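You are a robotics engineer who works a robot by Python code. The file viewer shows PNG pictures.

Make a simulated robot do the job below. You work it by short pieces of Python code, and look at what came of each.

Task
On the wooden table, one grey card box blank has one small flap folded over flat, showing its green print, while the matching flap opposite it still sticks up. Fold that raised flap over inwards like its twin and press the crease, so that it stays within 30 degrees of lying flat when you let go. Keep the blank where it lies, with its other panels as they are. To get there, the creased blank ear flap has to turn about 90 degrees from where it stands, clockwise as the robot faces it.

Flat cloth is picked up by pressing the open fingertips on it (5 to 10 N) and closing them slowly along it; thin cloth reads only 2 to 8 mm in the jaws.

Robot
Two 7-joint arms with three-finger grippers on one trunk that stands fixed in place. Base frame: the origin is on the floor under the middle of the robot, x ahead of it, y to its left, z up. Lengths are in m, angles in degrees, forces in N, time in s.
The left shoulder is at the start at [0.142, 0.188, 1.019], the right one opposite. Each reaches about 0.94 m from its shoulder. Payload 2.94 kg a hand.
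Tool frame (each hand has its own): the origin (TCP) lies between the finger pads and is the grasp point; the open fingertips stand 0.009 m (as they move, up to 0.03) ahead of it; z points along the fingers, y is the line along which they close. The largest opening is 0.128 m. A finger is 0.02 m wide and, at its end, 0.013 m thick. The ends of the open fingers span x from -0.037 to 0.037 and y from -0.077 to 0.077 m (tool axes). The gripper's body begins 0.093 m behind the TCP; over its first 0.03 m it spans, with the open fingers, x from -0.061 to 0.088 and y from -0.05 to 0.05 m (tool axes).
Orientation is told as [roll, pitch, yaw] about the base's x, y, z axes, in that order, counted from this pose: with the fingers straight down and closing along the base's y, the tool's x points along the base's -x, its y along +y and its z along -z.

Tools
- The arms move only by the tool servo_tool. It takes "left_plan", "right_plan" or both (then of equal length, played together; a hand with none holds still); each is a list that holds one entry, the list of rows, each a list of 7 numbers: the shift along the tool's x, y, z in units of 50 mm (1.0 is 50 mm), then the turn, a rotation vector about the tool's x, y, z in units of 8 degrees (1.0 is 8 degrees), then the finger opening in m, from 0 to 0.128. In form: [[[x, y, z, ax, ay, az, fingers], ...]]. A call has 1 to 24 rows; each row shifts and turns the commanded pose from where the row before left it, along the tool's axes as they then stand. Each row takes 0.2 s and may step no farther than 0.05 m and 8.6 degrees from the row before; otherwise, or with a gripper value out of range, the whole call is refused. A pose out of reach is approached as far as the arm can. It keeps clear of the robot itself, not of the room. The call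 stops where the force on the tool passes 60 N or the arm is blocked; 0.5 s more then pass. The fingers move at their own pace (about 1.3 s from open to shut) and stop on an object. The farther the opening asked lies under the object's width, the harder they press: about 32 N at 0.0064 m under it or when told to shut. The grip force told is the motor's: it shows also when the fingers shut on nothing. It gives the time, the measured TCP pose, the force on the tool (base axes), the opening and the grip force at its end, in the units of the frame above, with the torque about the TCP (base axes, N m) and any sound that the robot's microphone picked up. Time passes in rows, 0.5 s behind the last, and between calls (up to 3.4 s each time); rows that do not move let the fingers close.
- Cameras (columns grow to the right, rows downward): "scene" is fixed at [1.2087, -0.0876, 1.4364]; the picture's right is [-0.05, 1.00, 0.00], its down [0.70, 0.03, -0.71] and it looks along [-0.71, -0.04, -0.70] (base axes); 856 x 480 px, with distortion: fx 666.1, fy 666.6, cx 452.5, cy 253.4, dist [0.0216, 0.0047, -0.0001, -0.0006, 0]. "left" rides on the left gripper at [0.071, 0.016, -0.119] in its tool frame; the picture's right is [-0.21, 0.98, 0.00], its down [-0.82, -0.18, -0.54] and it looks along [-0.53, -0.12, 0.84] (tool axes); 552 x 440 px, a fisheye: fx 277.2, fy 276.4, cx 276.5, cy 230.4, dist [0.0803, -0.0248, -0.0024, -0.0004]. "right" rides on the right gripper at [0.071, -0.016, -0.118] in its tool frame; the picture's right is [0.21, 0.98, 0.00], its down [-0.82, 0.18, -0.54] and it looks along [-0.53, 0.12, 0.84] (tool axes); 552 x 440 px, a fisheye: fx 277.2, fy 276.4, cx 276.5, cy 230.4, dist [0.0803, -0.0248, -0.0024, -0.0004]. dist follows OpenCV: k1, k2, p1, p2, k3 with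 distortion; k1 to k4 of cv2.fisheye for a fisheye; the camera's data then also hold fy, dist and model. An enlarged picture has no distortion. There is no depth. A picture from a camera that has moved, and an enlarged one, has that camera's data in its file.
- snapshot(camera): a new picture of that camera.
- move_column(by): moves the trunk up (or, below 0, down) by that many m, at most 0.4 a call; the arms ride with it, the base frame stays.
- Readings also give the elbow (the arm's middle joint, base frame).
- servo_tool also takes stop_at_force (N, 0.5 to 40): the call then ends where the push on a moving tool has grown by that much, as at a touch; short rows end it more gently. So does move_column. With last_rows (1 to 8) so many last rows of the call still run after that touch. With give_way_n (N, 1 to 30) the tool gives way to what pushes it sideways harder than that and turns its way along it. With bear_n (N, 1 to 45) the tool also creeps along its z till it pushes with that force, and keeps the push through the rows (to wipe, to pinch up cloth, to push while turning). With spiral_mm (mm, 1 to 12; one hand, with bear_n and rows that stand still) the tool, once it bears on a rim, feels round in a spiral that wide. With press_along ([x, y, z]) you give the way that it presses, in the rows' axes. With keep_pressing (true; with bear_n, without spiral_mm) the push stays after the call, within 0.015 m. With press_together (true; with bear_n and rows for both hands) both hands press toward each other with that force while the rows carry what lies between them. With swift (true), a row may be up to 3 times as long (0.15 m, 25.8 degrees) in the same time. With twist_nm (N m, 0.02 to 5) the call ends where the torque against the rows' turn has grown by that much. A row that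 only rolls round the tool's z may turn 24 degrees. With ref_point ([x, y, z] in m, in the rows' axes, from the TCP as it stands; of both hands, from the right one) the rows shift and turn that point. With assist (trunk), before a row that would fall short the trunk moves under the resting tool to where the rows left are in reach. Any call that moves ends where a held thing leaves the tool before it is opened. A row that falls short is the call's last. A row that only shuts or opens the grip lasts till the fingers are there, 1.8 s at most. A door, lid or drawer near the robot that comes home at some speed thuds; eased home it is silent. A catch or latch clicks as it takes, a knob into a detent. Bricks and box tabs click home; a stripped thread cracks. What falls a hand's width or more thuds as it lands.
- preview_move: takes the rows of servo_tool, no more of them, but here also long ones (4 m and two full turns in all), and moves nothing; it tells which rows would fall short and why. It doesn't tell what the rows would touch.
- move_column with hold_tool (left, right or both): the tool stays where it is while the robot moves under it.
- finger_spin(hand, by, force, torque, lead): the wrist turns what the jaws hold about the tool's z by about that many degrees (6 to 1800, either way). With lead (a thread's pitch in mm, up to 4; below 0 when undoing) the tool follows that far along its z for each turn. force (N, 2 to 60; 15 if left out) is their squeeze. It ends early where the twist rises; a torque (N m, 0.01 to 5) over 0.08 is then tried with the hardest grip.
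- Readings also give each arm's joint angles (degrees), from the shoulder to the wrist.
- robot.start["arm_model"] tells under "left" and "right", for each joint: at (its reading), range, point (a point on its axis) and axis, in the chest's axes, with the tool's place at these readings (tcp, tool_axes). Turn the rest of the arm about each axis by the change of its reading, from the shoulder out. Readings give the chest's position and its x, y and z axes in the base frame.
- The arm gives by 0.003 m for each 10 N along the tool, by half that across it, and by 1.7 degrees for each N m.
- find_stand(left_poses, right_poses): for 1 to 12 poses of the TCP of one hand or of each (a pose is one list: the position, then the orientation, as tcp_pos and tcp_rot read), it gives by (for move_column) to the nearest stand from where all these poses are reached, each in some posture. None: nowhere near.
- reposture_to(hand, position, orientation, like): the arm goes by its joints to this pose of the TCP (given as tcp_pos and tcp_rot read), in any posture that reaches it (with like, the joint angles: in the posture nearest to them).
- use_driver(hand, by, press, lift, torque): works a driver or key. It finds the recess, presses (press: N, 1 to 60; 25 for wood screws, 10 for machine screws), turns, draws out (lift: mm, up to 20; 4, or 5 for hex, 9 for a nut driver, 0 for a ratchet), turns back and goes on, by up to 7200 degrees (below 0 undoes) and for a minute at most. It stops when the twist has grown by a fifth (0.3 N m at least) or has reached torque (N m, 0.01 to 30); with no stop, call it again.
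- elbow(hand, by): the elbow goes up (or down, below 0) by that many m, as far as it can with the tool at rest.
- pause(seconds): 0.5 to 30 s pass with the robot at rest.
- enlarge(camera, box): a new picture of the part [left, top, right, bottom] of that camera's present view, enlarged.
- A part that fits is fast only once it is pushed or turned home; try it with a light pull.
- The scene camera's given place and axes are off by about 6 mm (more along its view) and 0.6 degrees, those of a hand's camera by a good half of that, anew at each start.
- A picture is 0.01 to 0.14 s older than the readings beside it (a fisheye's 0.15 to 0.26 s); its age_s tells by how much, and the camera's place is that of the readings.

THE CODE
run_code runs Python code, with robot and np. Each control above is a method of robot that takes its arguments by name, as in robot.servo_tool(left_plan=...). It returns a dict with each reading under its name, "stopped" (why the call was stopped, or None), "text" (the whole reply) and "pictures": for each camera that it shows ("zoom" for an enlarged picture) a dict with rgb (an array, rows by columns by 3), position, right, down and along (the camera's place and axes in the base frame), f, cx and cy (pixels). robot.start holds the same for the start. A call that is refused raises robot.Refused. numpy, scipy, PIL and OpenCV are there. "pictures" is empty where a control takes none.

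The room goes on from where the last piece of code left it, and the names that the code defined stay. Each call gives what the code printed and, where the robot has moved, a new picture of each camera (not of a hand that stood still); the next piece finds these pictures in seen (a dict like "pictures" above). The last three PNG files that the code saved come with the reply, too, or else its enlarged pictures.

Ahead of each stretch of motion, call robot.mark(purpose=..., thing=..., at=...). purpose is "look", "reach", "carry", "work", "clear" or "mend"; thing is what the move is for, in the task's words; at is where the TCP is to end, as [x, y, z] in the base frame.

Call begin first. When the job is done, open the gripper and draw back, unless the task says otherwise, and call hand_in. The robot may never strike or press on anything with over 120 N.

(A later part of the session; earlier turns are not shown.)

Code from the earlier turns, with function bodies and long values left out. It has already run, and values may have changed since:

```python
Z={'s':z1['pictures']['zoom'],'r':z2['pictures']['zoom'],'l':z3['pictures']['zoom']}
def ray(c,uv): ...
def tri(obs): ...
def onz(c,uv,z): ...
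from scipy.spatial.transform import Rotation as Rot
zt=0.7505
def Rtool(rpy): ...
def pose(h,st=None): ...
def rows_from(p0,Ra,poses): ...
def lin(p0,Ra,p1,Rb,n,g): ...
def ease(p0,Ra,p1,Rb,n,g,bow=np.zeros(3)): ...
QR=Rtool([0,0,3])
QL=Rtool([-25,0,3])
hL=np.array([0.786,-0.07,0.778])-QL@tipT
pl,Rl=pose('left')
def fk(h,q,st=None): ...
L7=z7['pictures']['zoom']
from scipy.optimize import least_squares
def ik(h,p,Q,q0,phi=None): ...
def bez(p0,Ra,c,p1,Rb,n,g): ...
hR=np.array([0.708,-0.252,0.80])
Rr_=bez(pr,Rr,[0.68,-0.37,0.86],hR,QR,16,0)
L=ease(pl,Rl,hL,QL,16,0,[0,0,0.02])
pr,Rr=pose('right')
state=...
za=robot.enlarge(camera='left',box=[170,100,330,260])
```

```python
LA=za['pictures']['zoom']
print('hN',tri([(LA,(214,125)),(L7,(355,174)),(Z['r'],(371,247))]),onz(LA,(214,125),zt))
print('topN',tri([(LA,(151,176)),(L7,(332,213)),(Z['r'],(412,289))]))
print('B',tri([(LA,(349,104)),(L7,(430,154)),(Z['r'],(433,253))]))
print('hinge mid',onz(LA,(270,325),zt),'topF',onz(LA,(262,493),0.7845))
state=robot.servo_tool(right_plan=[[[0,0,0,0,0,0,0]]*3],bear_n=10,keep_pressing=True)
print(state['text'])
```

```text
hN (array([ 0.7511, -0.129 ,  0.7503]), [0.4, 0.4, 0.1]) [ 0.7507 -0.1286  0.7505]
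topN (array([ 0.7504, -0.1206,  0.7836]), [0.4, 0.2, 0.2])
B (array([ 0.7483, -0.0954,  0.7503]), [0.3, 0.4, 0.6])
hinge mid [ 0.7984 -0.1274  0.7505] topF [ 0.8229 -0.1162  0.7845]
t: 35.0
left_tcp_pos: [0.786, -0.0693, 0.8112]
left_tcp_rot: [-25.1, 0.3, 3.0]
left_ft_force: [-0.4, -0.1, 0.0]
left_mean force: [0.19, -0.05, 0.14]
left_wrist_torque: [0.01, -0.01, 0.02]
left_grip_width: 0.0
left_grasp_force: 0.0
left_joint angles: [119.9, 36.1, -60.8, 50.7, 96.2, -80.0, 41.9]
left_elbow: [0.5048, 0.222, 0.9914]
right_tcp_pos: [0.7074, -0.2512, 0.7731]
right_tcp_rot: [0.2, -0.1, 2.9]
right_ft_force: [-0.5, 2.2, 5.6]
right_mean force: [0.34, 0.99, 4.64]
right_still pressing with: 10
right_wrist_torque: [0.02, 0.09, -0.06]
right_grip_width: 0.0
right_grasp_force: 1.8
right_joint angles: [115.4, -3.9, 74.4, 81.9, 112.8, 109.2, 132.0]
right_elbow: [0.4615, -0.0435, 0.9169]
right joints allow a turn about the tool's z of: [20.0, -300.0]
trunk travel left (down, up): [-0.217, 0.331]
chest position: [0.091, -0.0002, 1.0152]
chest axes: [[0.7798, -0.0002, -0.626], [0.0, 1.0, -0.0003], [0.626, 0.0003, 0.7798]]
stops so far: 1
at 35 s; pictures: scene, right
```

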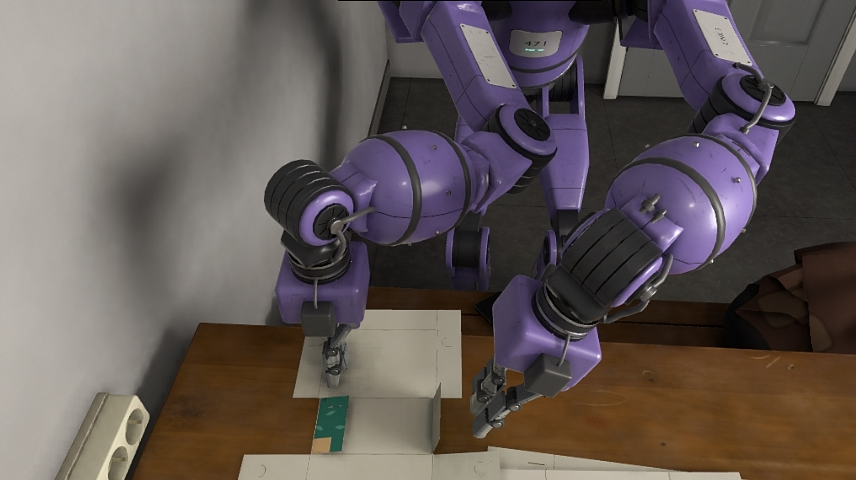

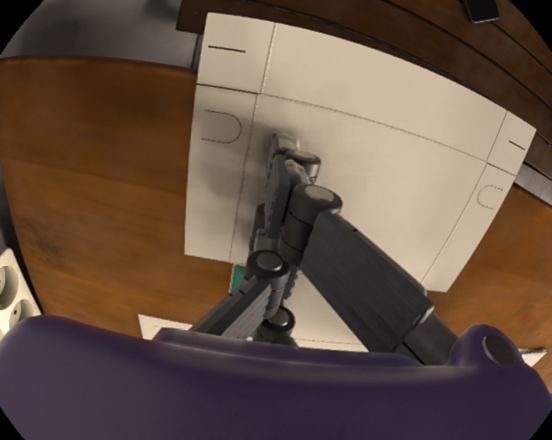

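```python
zc=robot.enlarge(camera='left',box=[0,40,180,220]);zb=robot.enlarge(camera='scene',box=[300,350,520,474]);za2=robot.enlarge(camera='left',box=[170,100,330,260])
print(za2['text'])
```

```text
3.14 times; it has an f, cx and cy of its own
at 38 s; pictures: 056_zoom.png, 057_zoom.png, 058_zoom.png
```

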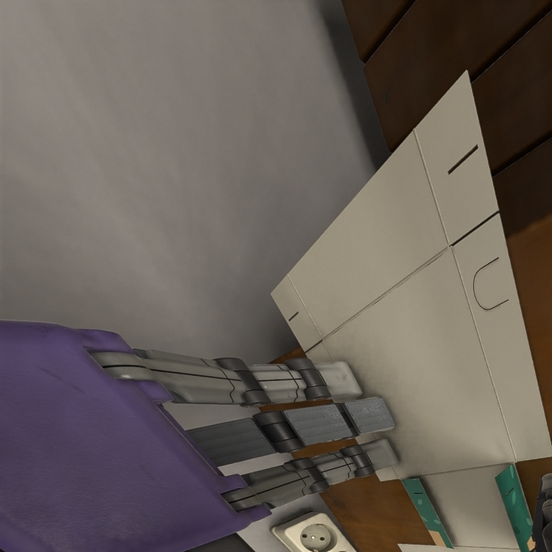

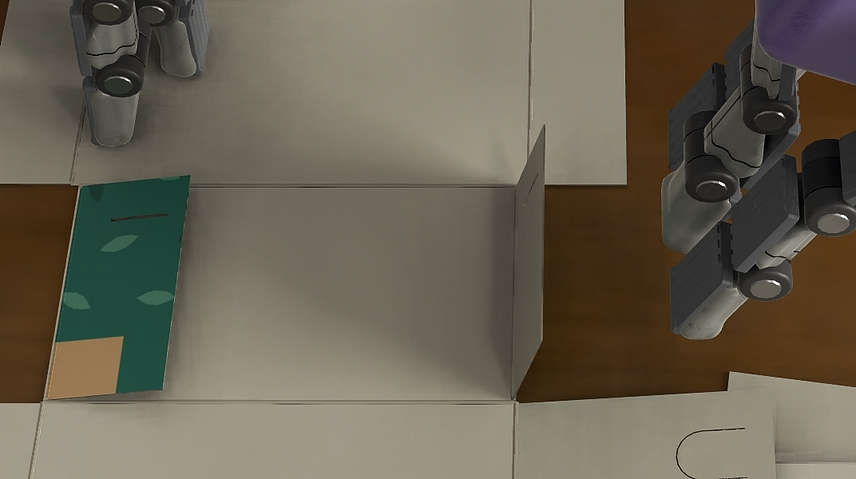

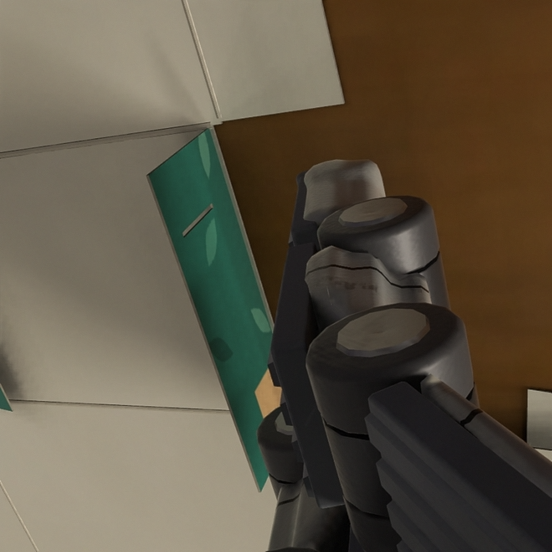

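```python
LA2=za2['pictures']['zoom'];SB=zb['pictures']['zoom']
print('hN',onz(LA2,(210,124),zt),'mid',onz(LA2,(269,335),zt))
# refine scene camera from points known through the hand cameras (start state)
pts=np.array([[0.7582,-0.2982,0.7505],[0.7480,-0.0957,0.7505],[0.7511,-0.129,0.7503],[0.7502,-0.1208,0.784],[0.7565,-0.2305,0.7559],[0.758,-0.2648,0.751],[0.832,-0.261,0.751],[0.8252,-0.126,0.7505],[0.823,-0.1165,0.7845]])
uv=np.array([(61,150),(736,152),(622,154),(651,91),(285,141),(171,152),(135,373),(618,374),(648,313)],float)
def adj(c,x):
    R=Rot.from_rotvec(x[3:]).as_matrix();d=dict(c);d['position']=np.array(c['position'])+x[:3]
    for k in('right','down','along'): d[k]=R@np.array(c[k])
    return d
def proj(c,p):
    d=np.atleast_2d(p)-c['position'];z=d@c['along']
    return np.c_[c['cx']+c['f']*(d@c['right'])/z,c['cy']+c['f']*(d@c['down'])/z]
r=least_squares(lambda x:np.r_[(proj(adj(Z['s'],x),pts)-uv).ravel()/1.5,x[:3]/0.006,x[3:]/0.01],np.zeros(6));XS=r.x
print(XS,(proj(adj(Z['s'],XS),pts)-uv).round(1).tolist())
SBc=adj(SB,XS)
print('hinge now',onz(SBc,(515,187),zt),onz(SBc,(512,399),zt))
pl,Rl=pose('left')
def ontool(c,uv,x):
    o,d=ray(c,uv);o=Rl.T@(o-pl);d=Rl.T@d;return o+d*(x-o[0])/d[0]
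print('far finger pad tip',ontool(SBc,(671,268),-0.017),ontool(SBc,(673,331),-0.037),'back',ontool(SBc,(716,337),-0.034))
print('thumb back tip',ontool(SBc,(664,180),0.008),ontool(SBc,(668,248),-0.008))
print('near finger pad tip',ontool(LA2,(299,175),0.037),'back',ontool(LA2,(375,162),0.035))
zd=robot.enlarge(camera='scene',box=[420,370,562,450])
s2=robot.snapshot(camera='right');print(s2['text'])
```

```text
hN [ 0.7512 -0.1278  0.7505] mid [ 0.8022 -0.1268  0.7505]
[-0.0032 -0.0021  0.0009  0.0084  0.0068  0.0015] [[1.4, -2.6], [-1.9, -1.1], [1.5, 0.7], [-0.6, -2.6], [-0.5, 2.2], [1.2, -0.8], [0.2, 2.5], [-2.4, 4.6], [1.2, -3.1]]
hinge now [ 0.7509 -0.1308  0.7505] [ 0.8234 -0.1264  0.7505]
far finger pad tip [-0.017  -0.0045  0.0221] [-0.037  -0.0044  0.0222] back [-0.034   0.0105  0.0244]
thumb back tip [ 0.008  -0.0088  0.0168] [-0.008  -0.0033  0.0259]
near finger pad tip [ 0.037  -0.0014  0.021 ] back [0.035  0.0104 0.0264]
taken
at 40 s; pictures: 059_zoom.png
```

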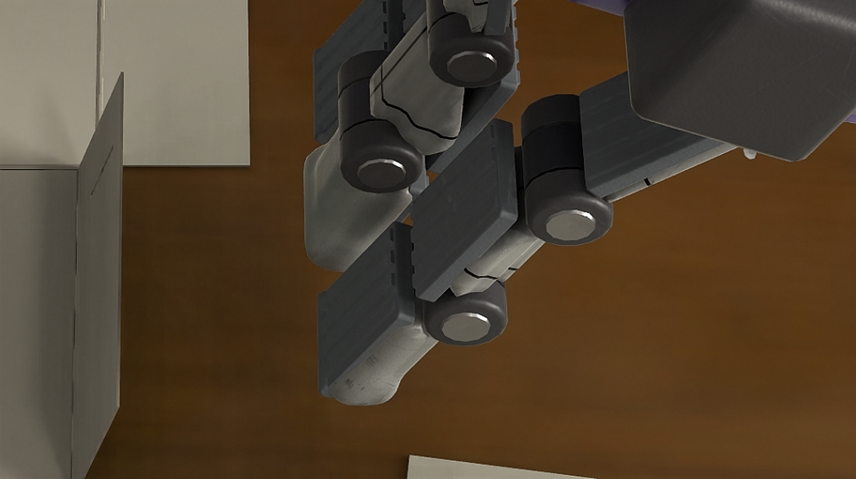

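```python
H=np.array([0.788,-0.1275,0.7505]);yaw=np.radians(2.6)
U=np.array([np.sin(yaw),-np.cos(yaw),0]);AX=np.array([np.cos(yaw),np.sin(yaw),0]);UP=np.array([0,0,1.])
QL=Rtool([-25,0,2.6]);Et=np.array([0,-0.009,0.024]);Ft=np.array([0,0.008,0.025])
def uh(p): d=p-H;return np.array([d@AX,d@U,d[2]])
print(uh(pl+Rl@Et),uh(pl+Rl@Ft))
path=[(-0.036,0.039),(-0.029,0.032),(-0.021,0.026),(-0.013,0.024)]+[(0.025*np.cos(a),0.025*np.sin(a)) for a in np.radians(np.linspace(105,32,10))]
L=[(H+u*U+h*UP-QL@Et,QL,0) for u,h in path]
print(uh(L[-1][0]+QL@Ft))
rows=rows_from(pl,Rl,L)
pv=robot.preview_move(left_plan=[rows]);print(pv['text'])
if pv['text'].startswith('every'):
    robot.mark(purpose='work',thing='raised flap: fold it over inwards',at=L[-1][0].tolist())
    state=robot.servo_tool(left_plan=[rows],stop_at_force=12)
    print(state['text'])
    za=robot.enlarge(camera='left',box=[150,80,370,300]);zb=robot.enlarge(camera='scene',box=[300,350,520,474])
```

```text
[ 0.0007 -0.0399  0.0428] [ 0.0005 -0.0549  0.0347]
[-0.      0.0062  0.0052]
every row is in reach
t: 47.1
left_tcp_pos: [0.7886, -0.132, 0.7794]
left_tcp_rot: [-24.8, -0.4, 2.3]
left_ft_force: [-0.2, 0.5, 0.4]
left_wrist_torque: [0.02, 0.01, -0.01]
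left_grip_width: 0.0
left_grasp_force: 0.1
left_joint angles: [121.0, 25.6, -61.2, 39.5, 93.4, -77.2, 39.7]
left_elbow: [0.5026, 0.1516, 0.9822]
right_tcp_pos: [0.7065, -0.2507, 0.7686]
right_tcp_rot: [0.1, -0.2, 2.9]
right_ft_force: [-0.3, 1.1, 10.5]
right_still pressing with: 10
right_wrist_torque: [-0.05, 0.13, 0.0]
right_grip_width: 0.0
right_grasp_force: 0.2
right_joint angles: [115.0, -4.2, 74.6, 82.0, 113.0, 108.7, 132.0]
right_elbow: [0.4598, -0.0429, 0.9092]
left joints allow a turn about the tool's z of: [210.0, -130.0]
trunk travel left (down, up): [-0.217, 0.331]
chest position: [0.0903, -0.0005, 1.0157]
chest axes: [[0.78, -0.0002, -0.6257], [0.0, 1.0, -0.0004], [0.6257, 0.0003, 0.78]]
stops so far: 1
at 48 s; pictures: scene, right, left, 063_zoom.png, 064_zoom.png
```

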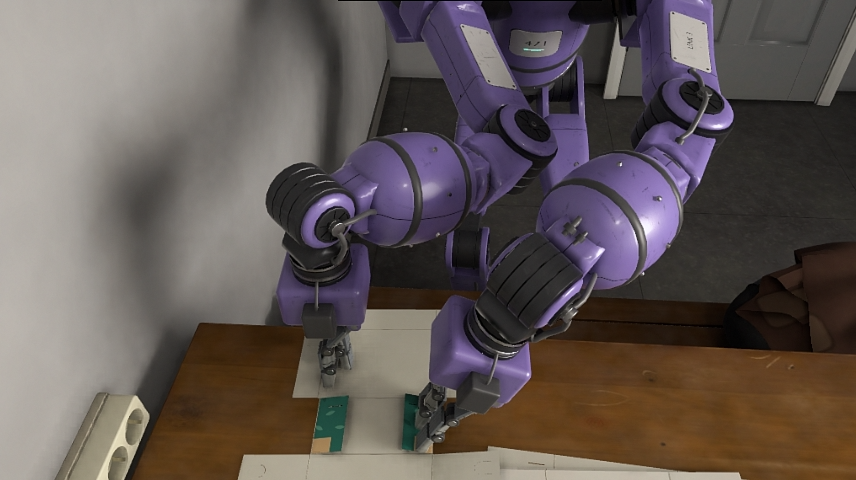

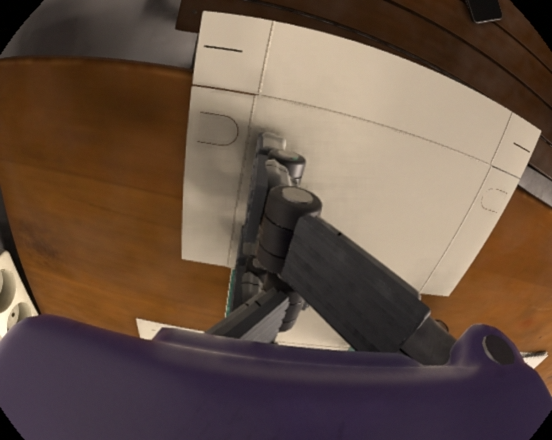

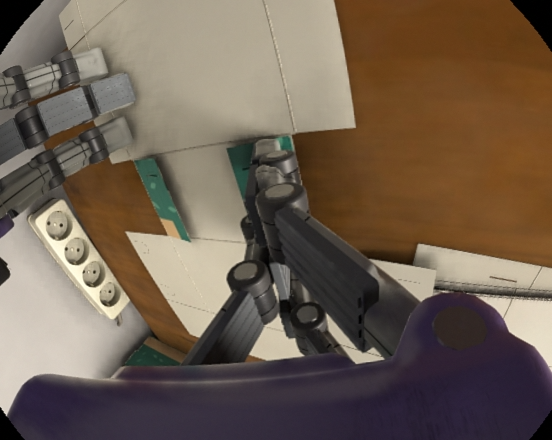

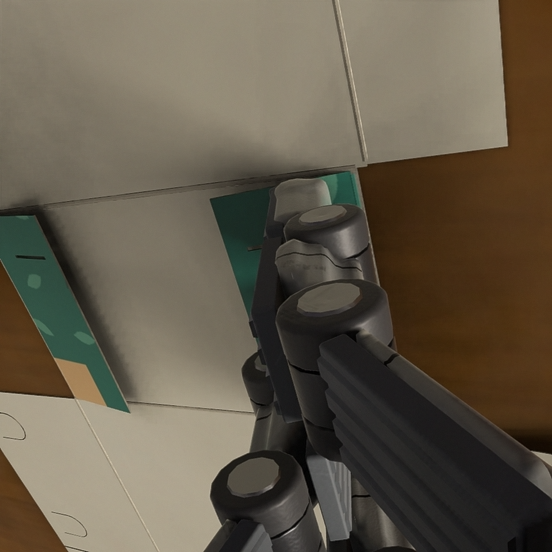

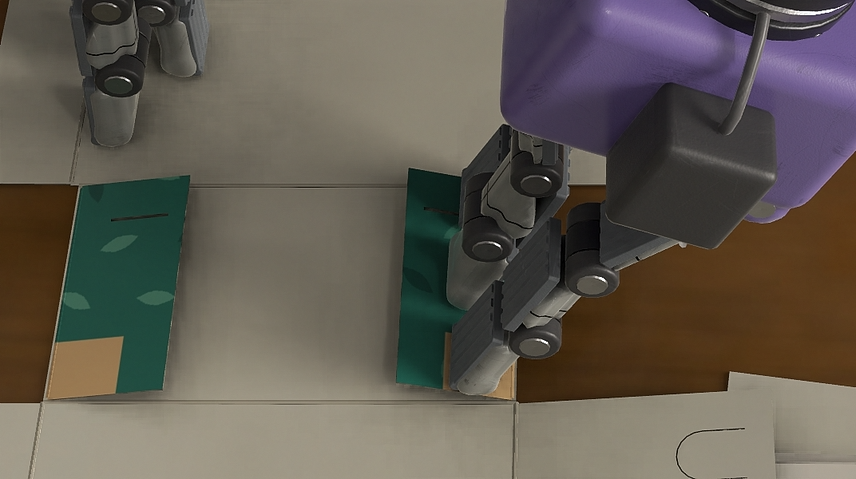

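```python
pl,Rl=pose('left')
down=(QL.T@np.array([0,0,-1.])).tolist()
d=QL.T@(-0.002*U-0.002*UP)/0.05/2
robot.mark(purpose='work',thing='crease of the folded flap: press it',at=(pl-0.002*U-0.008*UP).tolist())
state=robot.servo_tool(left_plan=[[[*map(float,d),0,0,0,0]]*2+[[0,0,0,0,0,0,0]]*8],bear_n=15,press_along=down)
print(state['text'])
za=robot.enlarge(camera='left',box=[150,80,370,300]);zb=robot.enlarge(camera='scene',box=[300,350,520,474])
```

```text
t: 50.6
left_tcp_pos: [0.7894, -0.1312, 0.7736]
left_tcp_rot: [-25.5, -0.5, 2.4]
left_ft_force: [0.9, 0.3, 15.4]
left_mean force: [1.24, -1.77, 15.05]
left_wrist_torque: [-0.1, 0.05, -0.04]
left_grip_width: 0.0
left_grasp_force: 0.1
left_joint angles: [120.2, 25.8, -60.7, 39.9, 93.2, -76.5, 39.4]
left_elbow: [0.504, 0.1569, 0.9762]
right_tcp_pos: [0.7064, -0.2507, 0.7687]
right_tcp_rot: [0.1, -0.2, 3.0]
right_ft_force: [3.1, 0.9, 8.2]
right_mean force: [1.99, 0.48, 9.25]
right_still pressing with: 10
right_wrist_torque: [-0.09, 0.13, 0.01]
right_grip_width: 0.0
right_grasp_force: 0.9
right_joint angles: [115.0, -4.1, 74.6, 81.9, 113.0, 108.5, 132.1]
right_elbow: [0.4638, -0.0419, 0.9101]
left joints allow a turn about the tool's z of: [210.0, -130.0]
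trunk travel left (down, up): [-0.217, 0.331]
chest position: [0.0903, -0.0015, 1.0164]
chest axes: [[0.7806, -0.0003, -0.625], [0.0, 1.0, -0.0004], [0.625, 0.0003, 0.7806]]
stops so far: 1
at 51 s; pictures: scene, left, 067_zoom.png, 068_zoom.png
```

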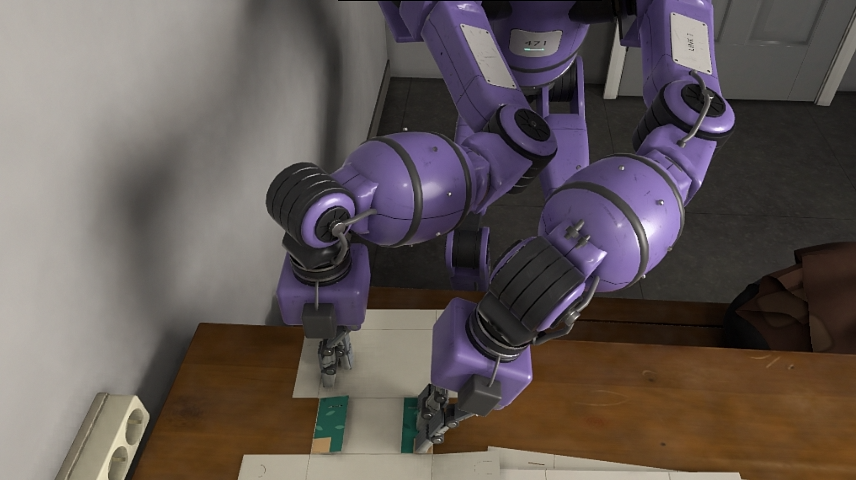

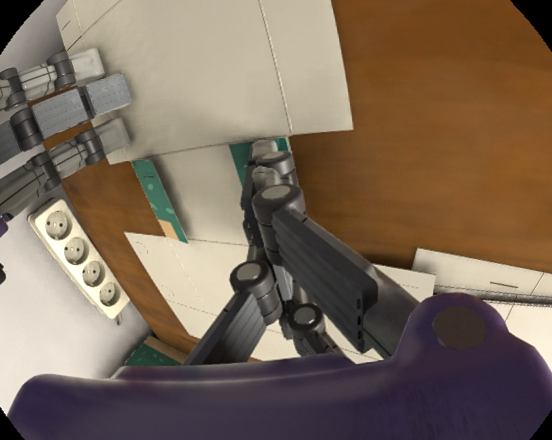

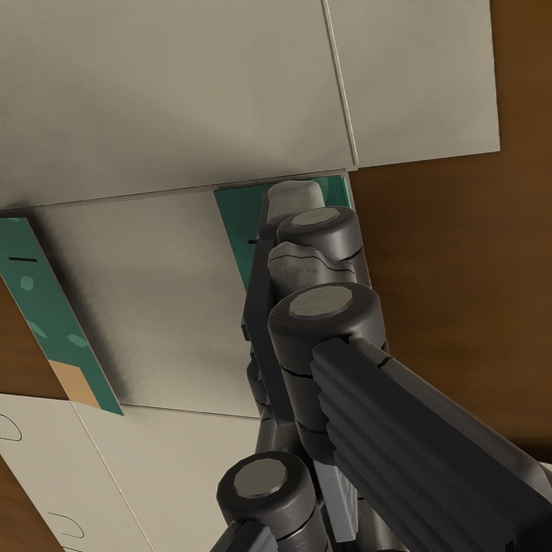

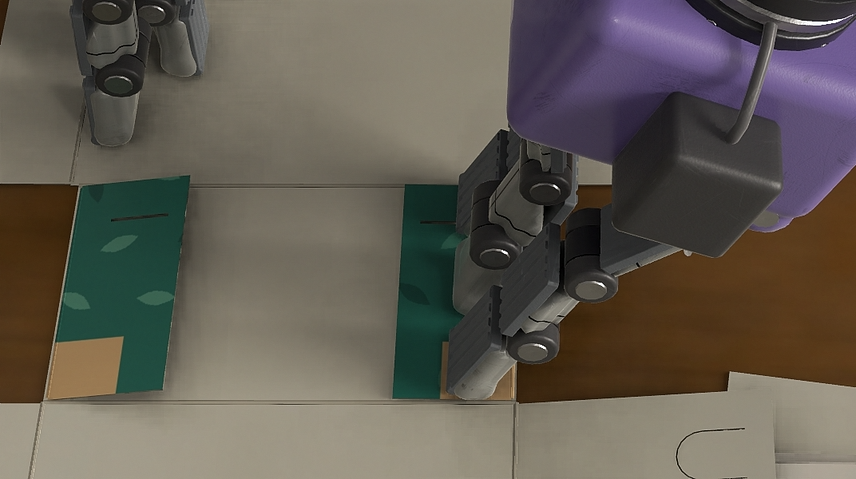

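```python
pl,Rl=pose('left')
robot.mark(purpose='work',thing='crease of the folded flap: press it',at=(pl-0.001*UP).tolist())
state=robot.servo_tool(left_plan=[[[0,0,0,0,0,0,0]]*6],bear_n=25,press_along=down)
print(state['text'])
pl,Rl=pose('left')
tgt=pl+0.055*UP-0.04*U
L=bez(pl,Rl,pl+0.045*UP,tgt,Rl,8,0)
robot.mark(purpose='clear',thing='folded flap',at=tgt.tolist())
state=robot.servo_tool(left_plan=[rows_from(pl,Rl,L)])
print(state['text'])
za=robot.enlarge(camera='left',box=[110,70,290,250]);zb=robot.enlarge(camera='scene',box=[300,350,520,474])
```

```text
t: 52.1
left_tcp_pos: [0.7894, -0.1312, 0.7735]
left_tcp_rot: [-25.8, -0.5, 2.4]
left_ft_force: [-1.1, -1.7, 23.0]
left_mean force: [-1.12, -0.27, 22.77]
left_wrist_torque: [-0.24, 0.14, 0.08]
left_grip_width: 0.0
left_grasp_force: 2.2
left_joint angles: [120.2, 25.6, -60.5, 39.3, 93.3, -76.5, 38.8]
left_elbow: [0.5033, 0.1571, 0.9741]
right_tcp_pos: [0.7063, -0.2506, 0.7687]
right_tcp_rot: [-0.1, -0.4, 3.1]
right_ft_force: [3.2, 0.6, 9.6]
right_mean force: [4.04, 0.04, 9.65]
right_still pressing with: 10
right_wrist_torque: [-0.06, 0.17, 0.02]
right_grip_width: 0.0
right_grasp_force: 0.5
right_joint angles: [114.9, -4.1, 74.6, 81.8, 113.1, 108.4, 132.1]
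right_elbow: [0.4638, -0.0419, 0.9101]
left joints allow a turn about the tool's z of: [210.0, -130.0]
trunk travel left (down, up): [-0.217, 0.331]
chest position: [0.0892, 0.0019, 1.0168]
chest axes: [[0.7812, -0.0004, -0.6242], [0.0, 1.0, -0.0007], [0.6242, 0.0005, 0.7812]]
stops so far: 1
t: 54.1
left_tcp_pos: [0.7876, -0.0903, 0.8156]
left_tcp_rot: [-25.1, -0.2, 2.3]
left_ft_force: [0.7, -0.1, -0.7]
left_wrist_torque: [-0.04, 0.03, 0.01]
left_grip_width: 0.0
left_grasp_force: 0.0
left_joint angles: [119.7, 31.9, -55.3, 47.3, 90.8, -82.6, 41.7]
left_elbow: [0.5057, 0.1963, 0.9831]
right_tcp_pos: [0.7063, -0.2507, 0.7686]
right_tcp_rot: [0.2, -0.1, 3.0]
right_ft_force: [-1.2, 2.6, 11.0]
right_still pressing with: 10
right_wrist_torque: [-0.02, 0.13, 0.06]
right_grip_width: 0.0
right_grasp_force: 0.2
right_joint angles: [115.1, -4.1, 74.6, 82.1, 113.0, 108.8, 131.9]
right_elbow: [0.4586, -0.0442, 0.9106]
left joints allow a turn about the tool's z of: [210.0, -130.0]
trunk travel left (down, up): [-0.216, 0.331]
chest position: [0.091, -0.0002, 1.0168]
chest axes: [[0.7799, -0.0003, -0.626], [0.0, 1.0, -0.0005], [0.626, 0.0004, 0.7799]]
stops so far: 1
at 55 s; pictures: scene, left, 072_zoom.png, 073_zoom.png
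```

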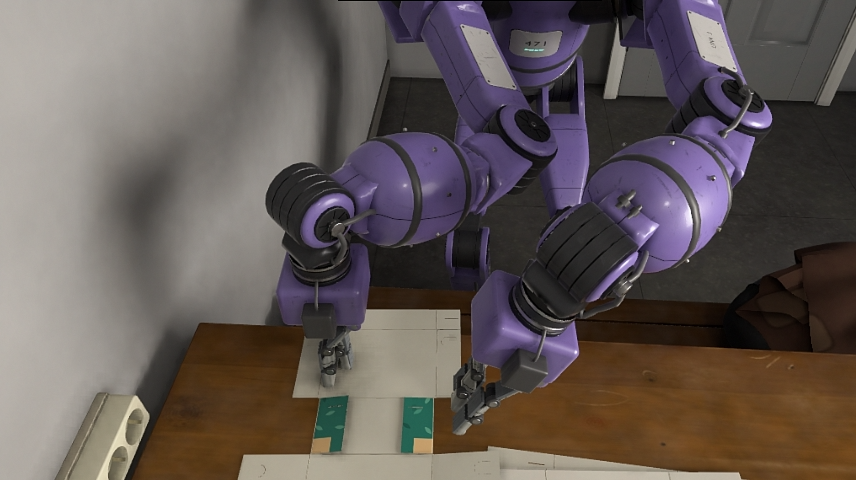

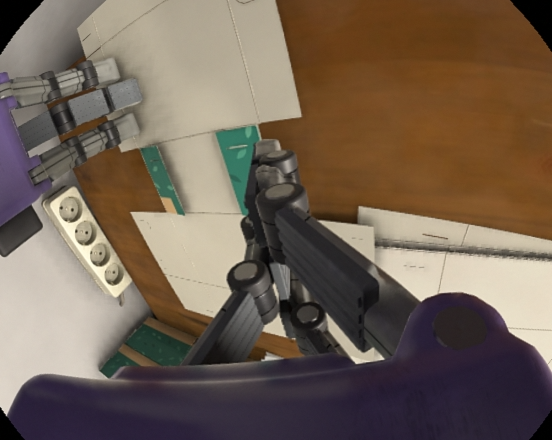

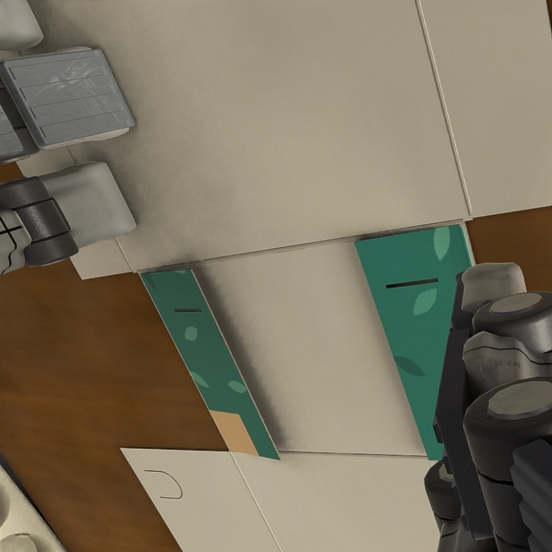

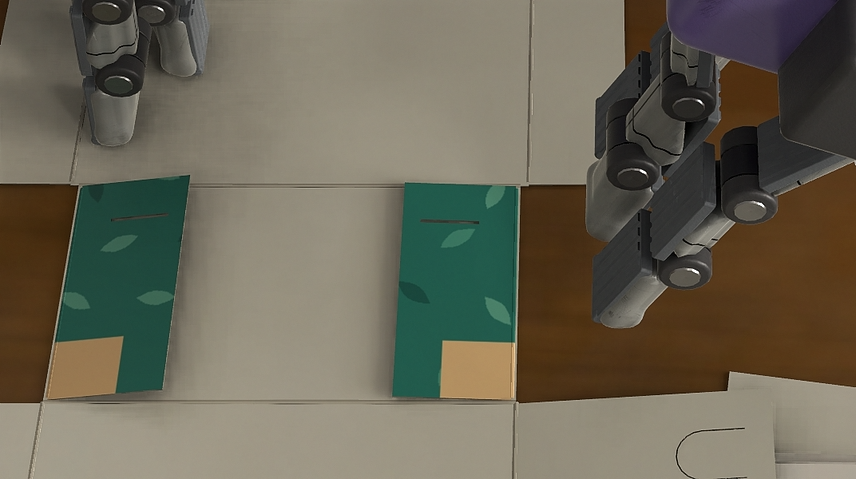

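```python
pl,Rl=pose('left');pr,Rr=pose('right')
tR=pr+[-0.01,-0.015,0.095];tL=pl+[-0.05,0.09,0.08]
n=12
Rr_=bez(pr,Rr,pr+[0,0,0.05],tR,Rr,n,0);L=ease(pl,Rl,tL,Rl,n,0)
Rr_=[(p,Q,0.128 if p[2]-pr[2]>0.04 else 0) for p,Q,g in Rr_];L=[(p,Q,0.128 if i>=3 else 0) for i,(p,Q,g) in enumerate(L)]
rl,rr=rows_from(pl,Rl,L),rows_from(pr,Rr,Rr_)
pv=robot.preview_move(left_plan=[rl],right_plan=[rr]);print(pv['text'])
if pv['text'].startswith('every'):
    robot.mark(purpose='clear',thing='grey card box blank',at=tR.tolist())
    state=robot.servo_tool(left_plan=[rl],right_plan=[rr]);print(state['text'])
    zf=robot.enlarge(camera='scene',box=[280,360,490,480]);zg=robot.enlarge(camera='left',box=[90,130,270,310])
```

```text
right hand would fall short: row 8, 9, 10, 11 (row 8: the arm would meet the robot's body; short by 0.004 m and 0.0 degrees; another posture of the arm reaches the last pose; with assist the robot looks for a place from which the rows are in reach)
at 57 s; pictures: scene
```

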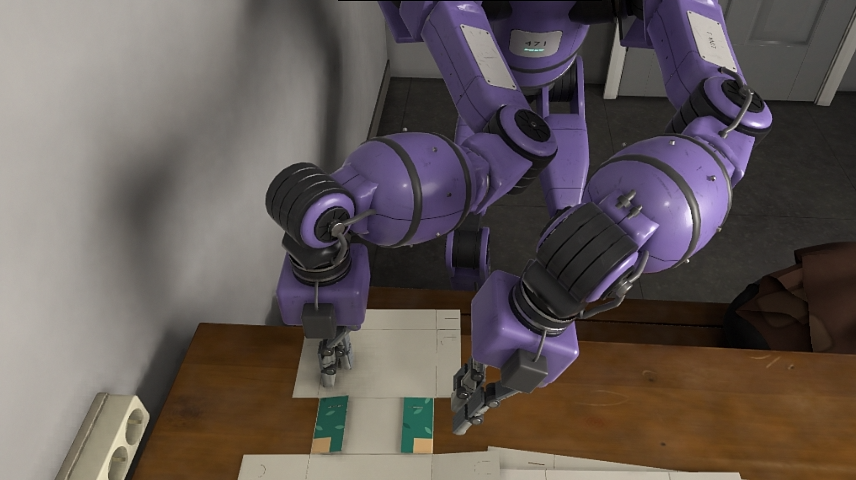

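```python
def retreat(d,rpy):
    Rr_=bez(pr,Rr,pr+[0,0,0.06],pr+d,Rr,n,0)
    w=Rot.from_matrix(Rr.T@Rtool(rpy)).as_rotvec();out=[]
    for p,Q,g in Rr_:
        s=np.clip((p[2]-pr[2]-0.015)/(d[2]-0.015),0,1)
        out.append((p,Rr@Rot.from_rotvec(w*s).as_matrix(),0.128 if p[2]-pr[2]>0.04 else 0))
    return rows_from(pr,Rr,out)
for d,rpy in [([0,-0.05,0.09],[0,0,3]),([0,-0.05,0.09],[-6,-10,3]),([0,-0.05,0.09],[0,-12,3]),([0,-0.05,0.12],[0,-12,3]),([0,-0.03,0.09],[0,-12,3]),([0,-0.07,0.10],[-8,-12,3]),([0,-0.02,0.09],[-6,-10,3])]:
    print(d,rpy,robot.preview_move(left_plan=[rl],right_plan=[retreat(np.array(d),rpy)])['text'])
```

```text
[0, -0.05, 0.09] [0, 0, 3] right hand would fall short: row 9, 10, 11 (row 9: the arm would meet the robot's body; short by 0.01 m and 0.0 degrees; another posture of the arm reaches the last pose; with assist the robot looks for a place from which the rows are in reach)
[0, -0.05, 0.09] [-6, -10, 3] every row is in reach
[0, -0.05, 0.09] [0, -12, 3] every row is in reach
[0, -0.05, 0.12] [0, -12, 3] right hand would fall short: row 10, 12 (row 10: the arm would meet the robot's body; short by 0.009 m and 1.0 degrees; another posture of the arm reaches the last pose; with assist the robot looks for a place from which the rows are in reach)
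[0, -0.03, 0.09] [0, -12, 3] every row is in reach
[0, -0.07, 0.1] [-8, -12, 3] every row is in reach
[0, -0.02, 0.09] [-6, -10, 3] every row is in reach
at 61 s; pictures: scene
```

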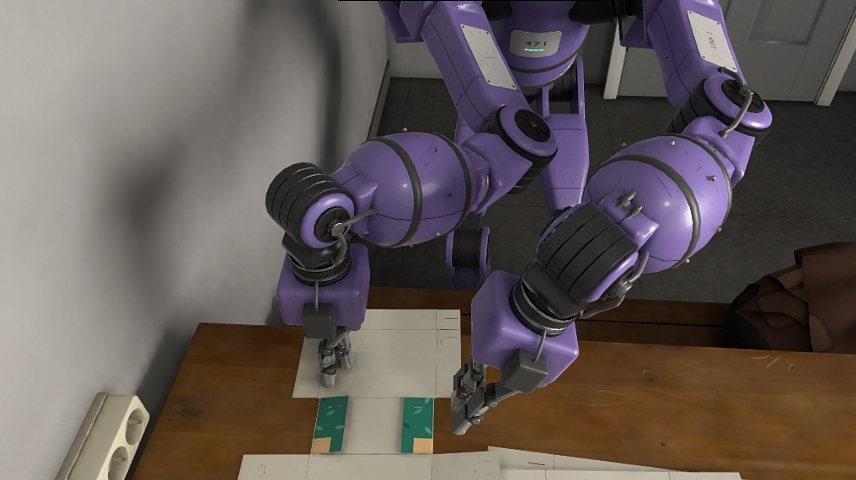

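```python
d=np.array([0,-0.05,0.09]);rr=retreat(d,[-8,-12,3])
pv=robot.preview_move(left_plan=[rl],right_plan=[rr]);print(pv['text'])
if pv['text'].startswith('every'):
    robot.mark(purpose='clear',thing='grey card box blank',at=(pr+d).tolist())
    state=robot.servo_tool(left_plan=[rl],right_plan=[rr]);print(state['text'])
    zf=robot.enlarge(camera='scene',box=[280,360,490,480]);zg=robot.enlarge(camera='left',box=[90,130,270,310])
```

```text
every row is in reach
t: 66.3
left_tcp_pos: [0.7364, -0.0022, 0.8957]
left_tcp_rot: [-25.1, -0.5, 2.8]
left_ft_force: [-0.3, 0.2, 0.1]
left_wrist_torque: [-0.01, 0.0, -0.01]
left_grip_width: 0.1276
left_grasp_force: 0.1
left_joint angles: [117.2, 49.3, -49.7, 72.0, 95.1, -90.2, 51.6]
left_elbow: [0.4868, 0.3062, 1.0026]
right_tcp_pos: [0.7075, -0.3018, 0.8524]
right_tcp_rot: [-8.0, -11.6, 3.2]
right_ft_force: [0.1, 1.1, 0.1]
right_wrist_torque: [0.01, -0.03, 0.01]
right_grip_width: 0.1281
right_grasp_force: 0.1
right_joint angles: [117.5, -3.2, 69.0, 92.9, 112.8, 106.2, 124.4]
right_elbow: [0.468, -0.0426, 0.9287]
left joints allow a turn about the tool's z of: [220.0, -90.0]
right joints allow a turn about the tool's z of: [10.0, -300.0]
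trunk travel left (down, up): [-0.216, 0.331]
chest position: [0.0933, -0.0003, 1.0141]
chest axes: [[0.7792, 0.0001, -0.6267], [0.0, 1.0, 0.0001], [0.6267, 0.0, 0.7792]]
stops so far: 1
at 66 s; pictures: scene, right, left, 087_zoom.png, 088_zoom.png
```

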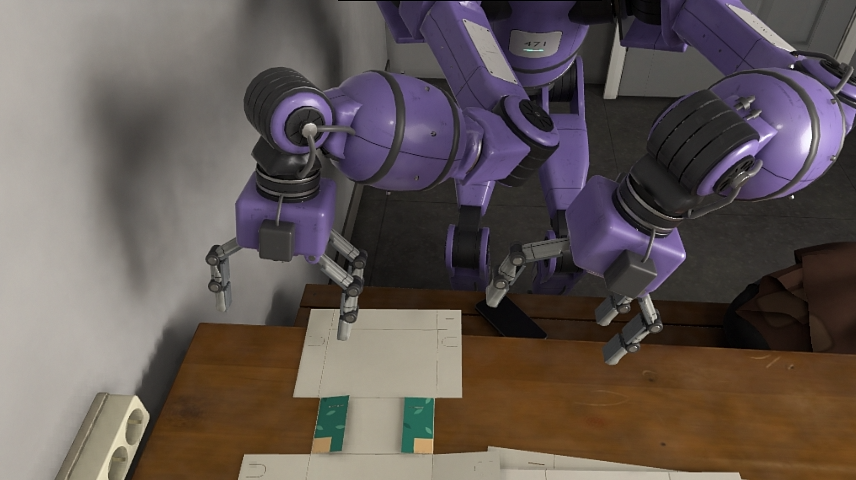

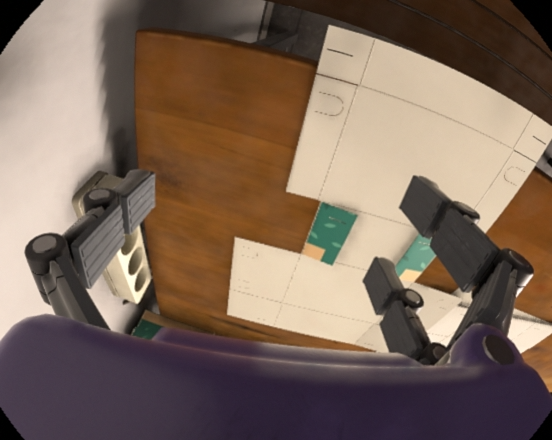

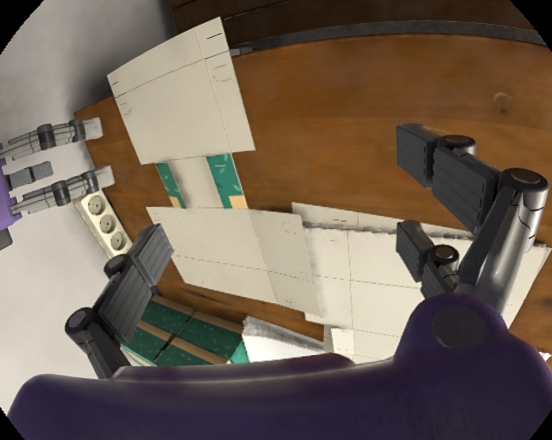

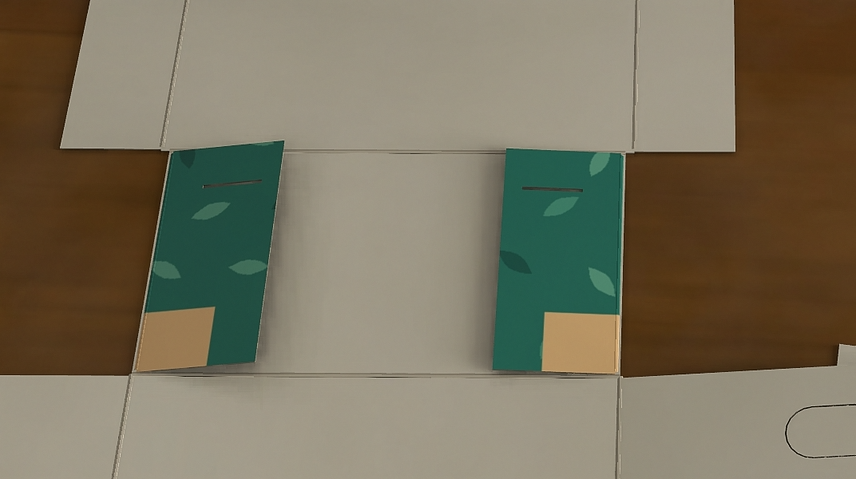

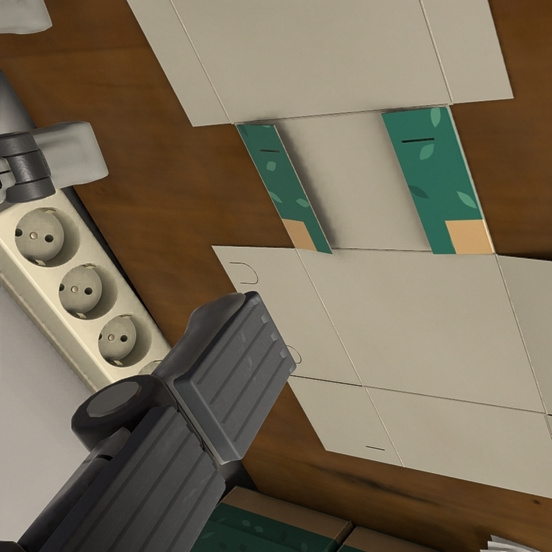

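```python
SF=adj(zf['pictures']['zoom'],XS);LG=zg['pictures']['zoom']
for nme,h,t in [('near',((624,153),(449,106)),((506,148),(382,112))),('far',((619,373),(494,254)),((492,369),(433,253))),('twin',((170,151),(236,123)),((284,141),(275,124)))]:
    a,_=tri([(SF,h[0]),(LG,h[1])]);b,_=tri([(SF,t[0]),(LG,t[1])]);d=b-a
    print(nme,round(float(np.degrees(np.arctan2(d[2],np.hypot(d[0],d[1])))),1),'deg')
print('shift mm',(onz(SF,(60,149),zt)-onz(SF,(61,150),zt))*1000,(onz(SF,(735,151),zt)-onz(SF,(736,152),zt))*1000)
```

```text
near 3.3 deg
far 2.4 deg
twin 9.6 deg
shift mm [-0.3334 -0.3787  0.    ] [-0.3374 -0.3161  0.    ]
at 66 s; pictures: none, as the robot has not moved
```

Request:
hand_in()

```text
Handed in.
```

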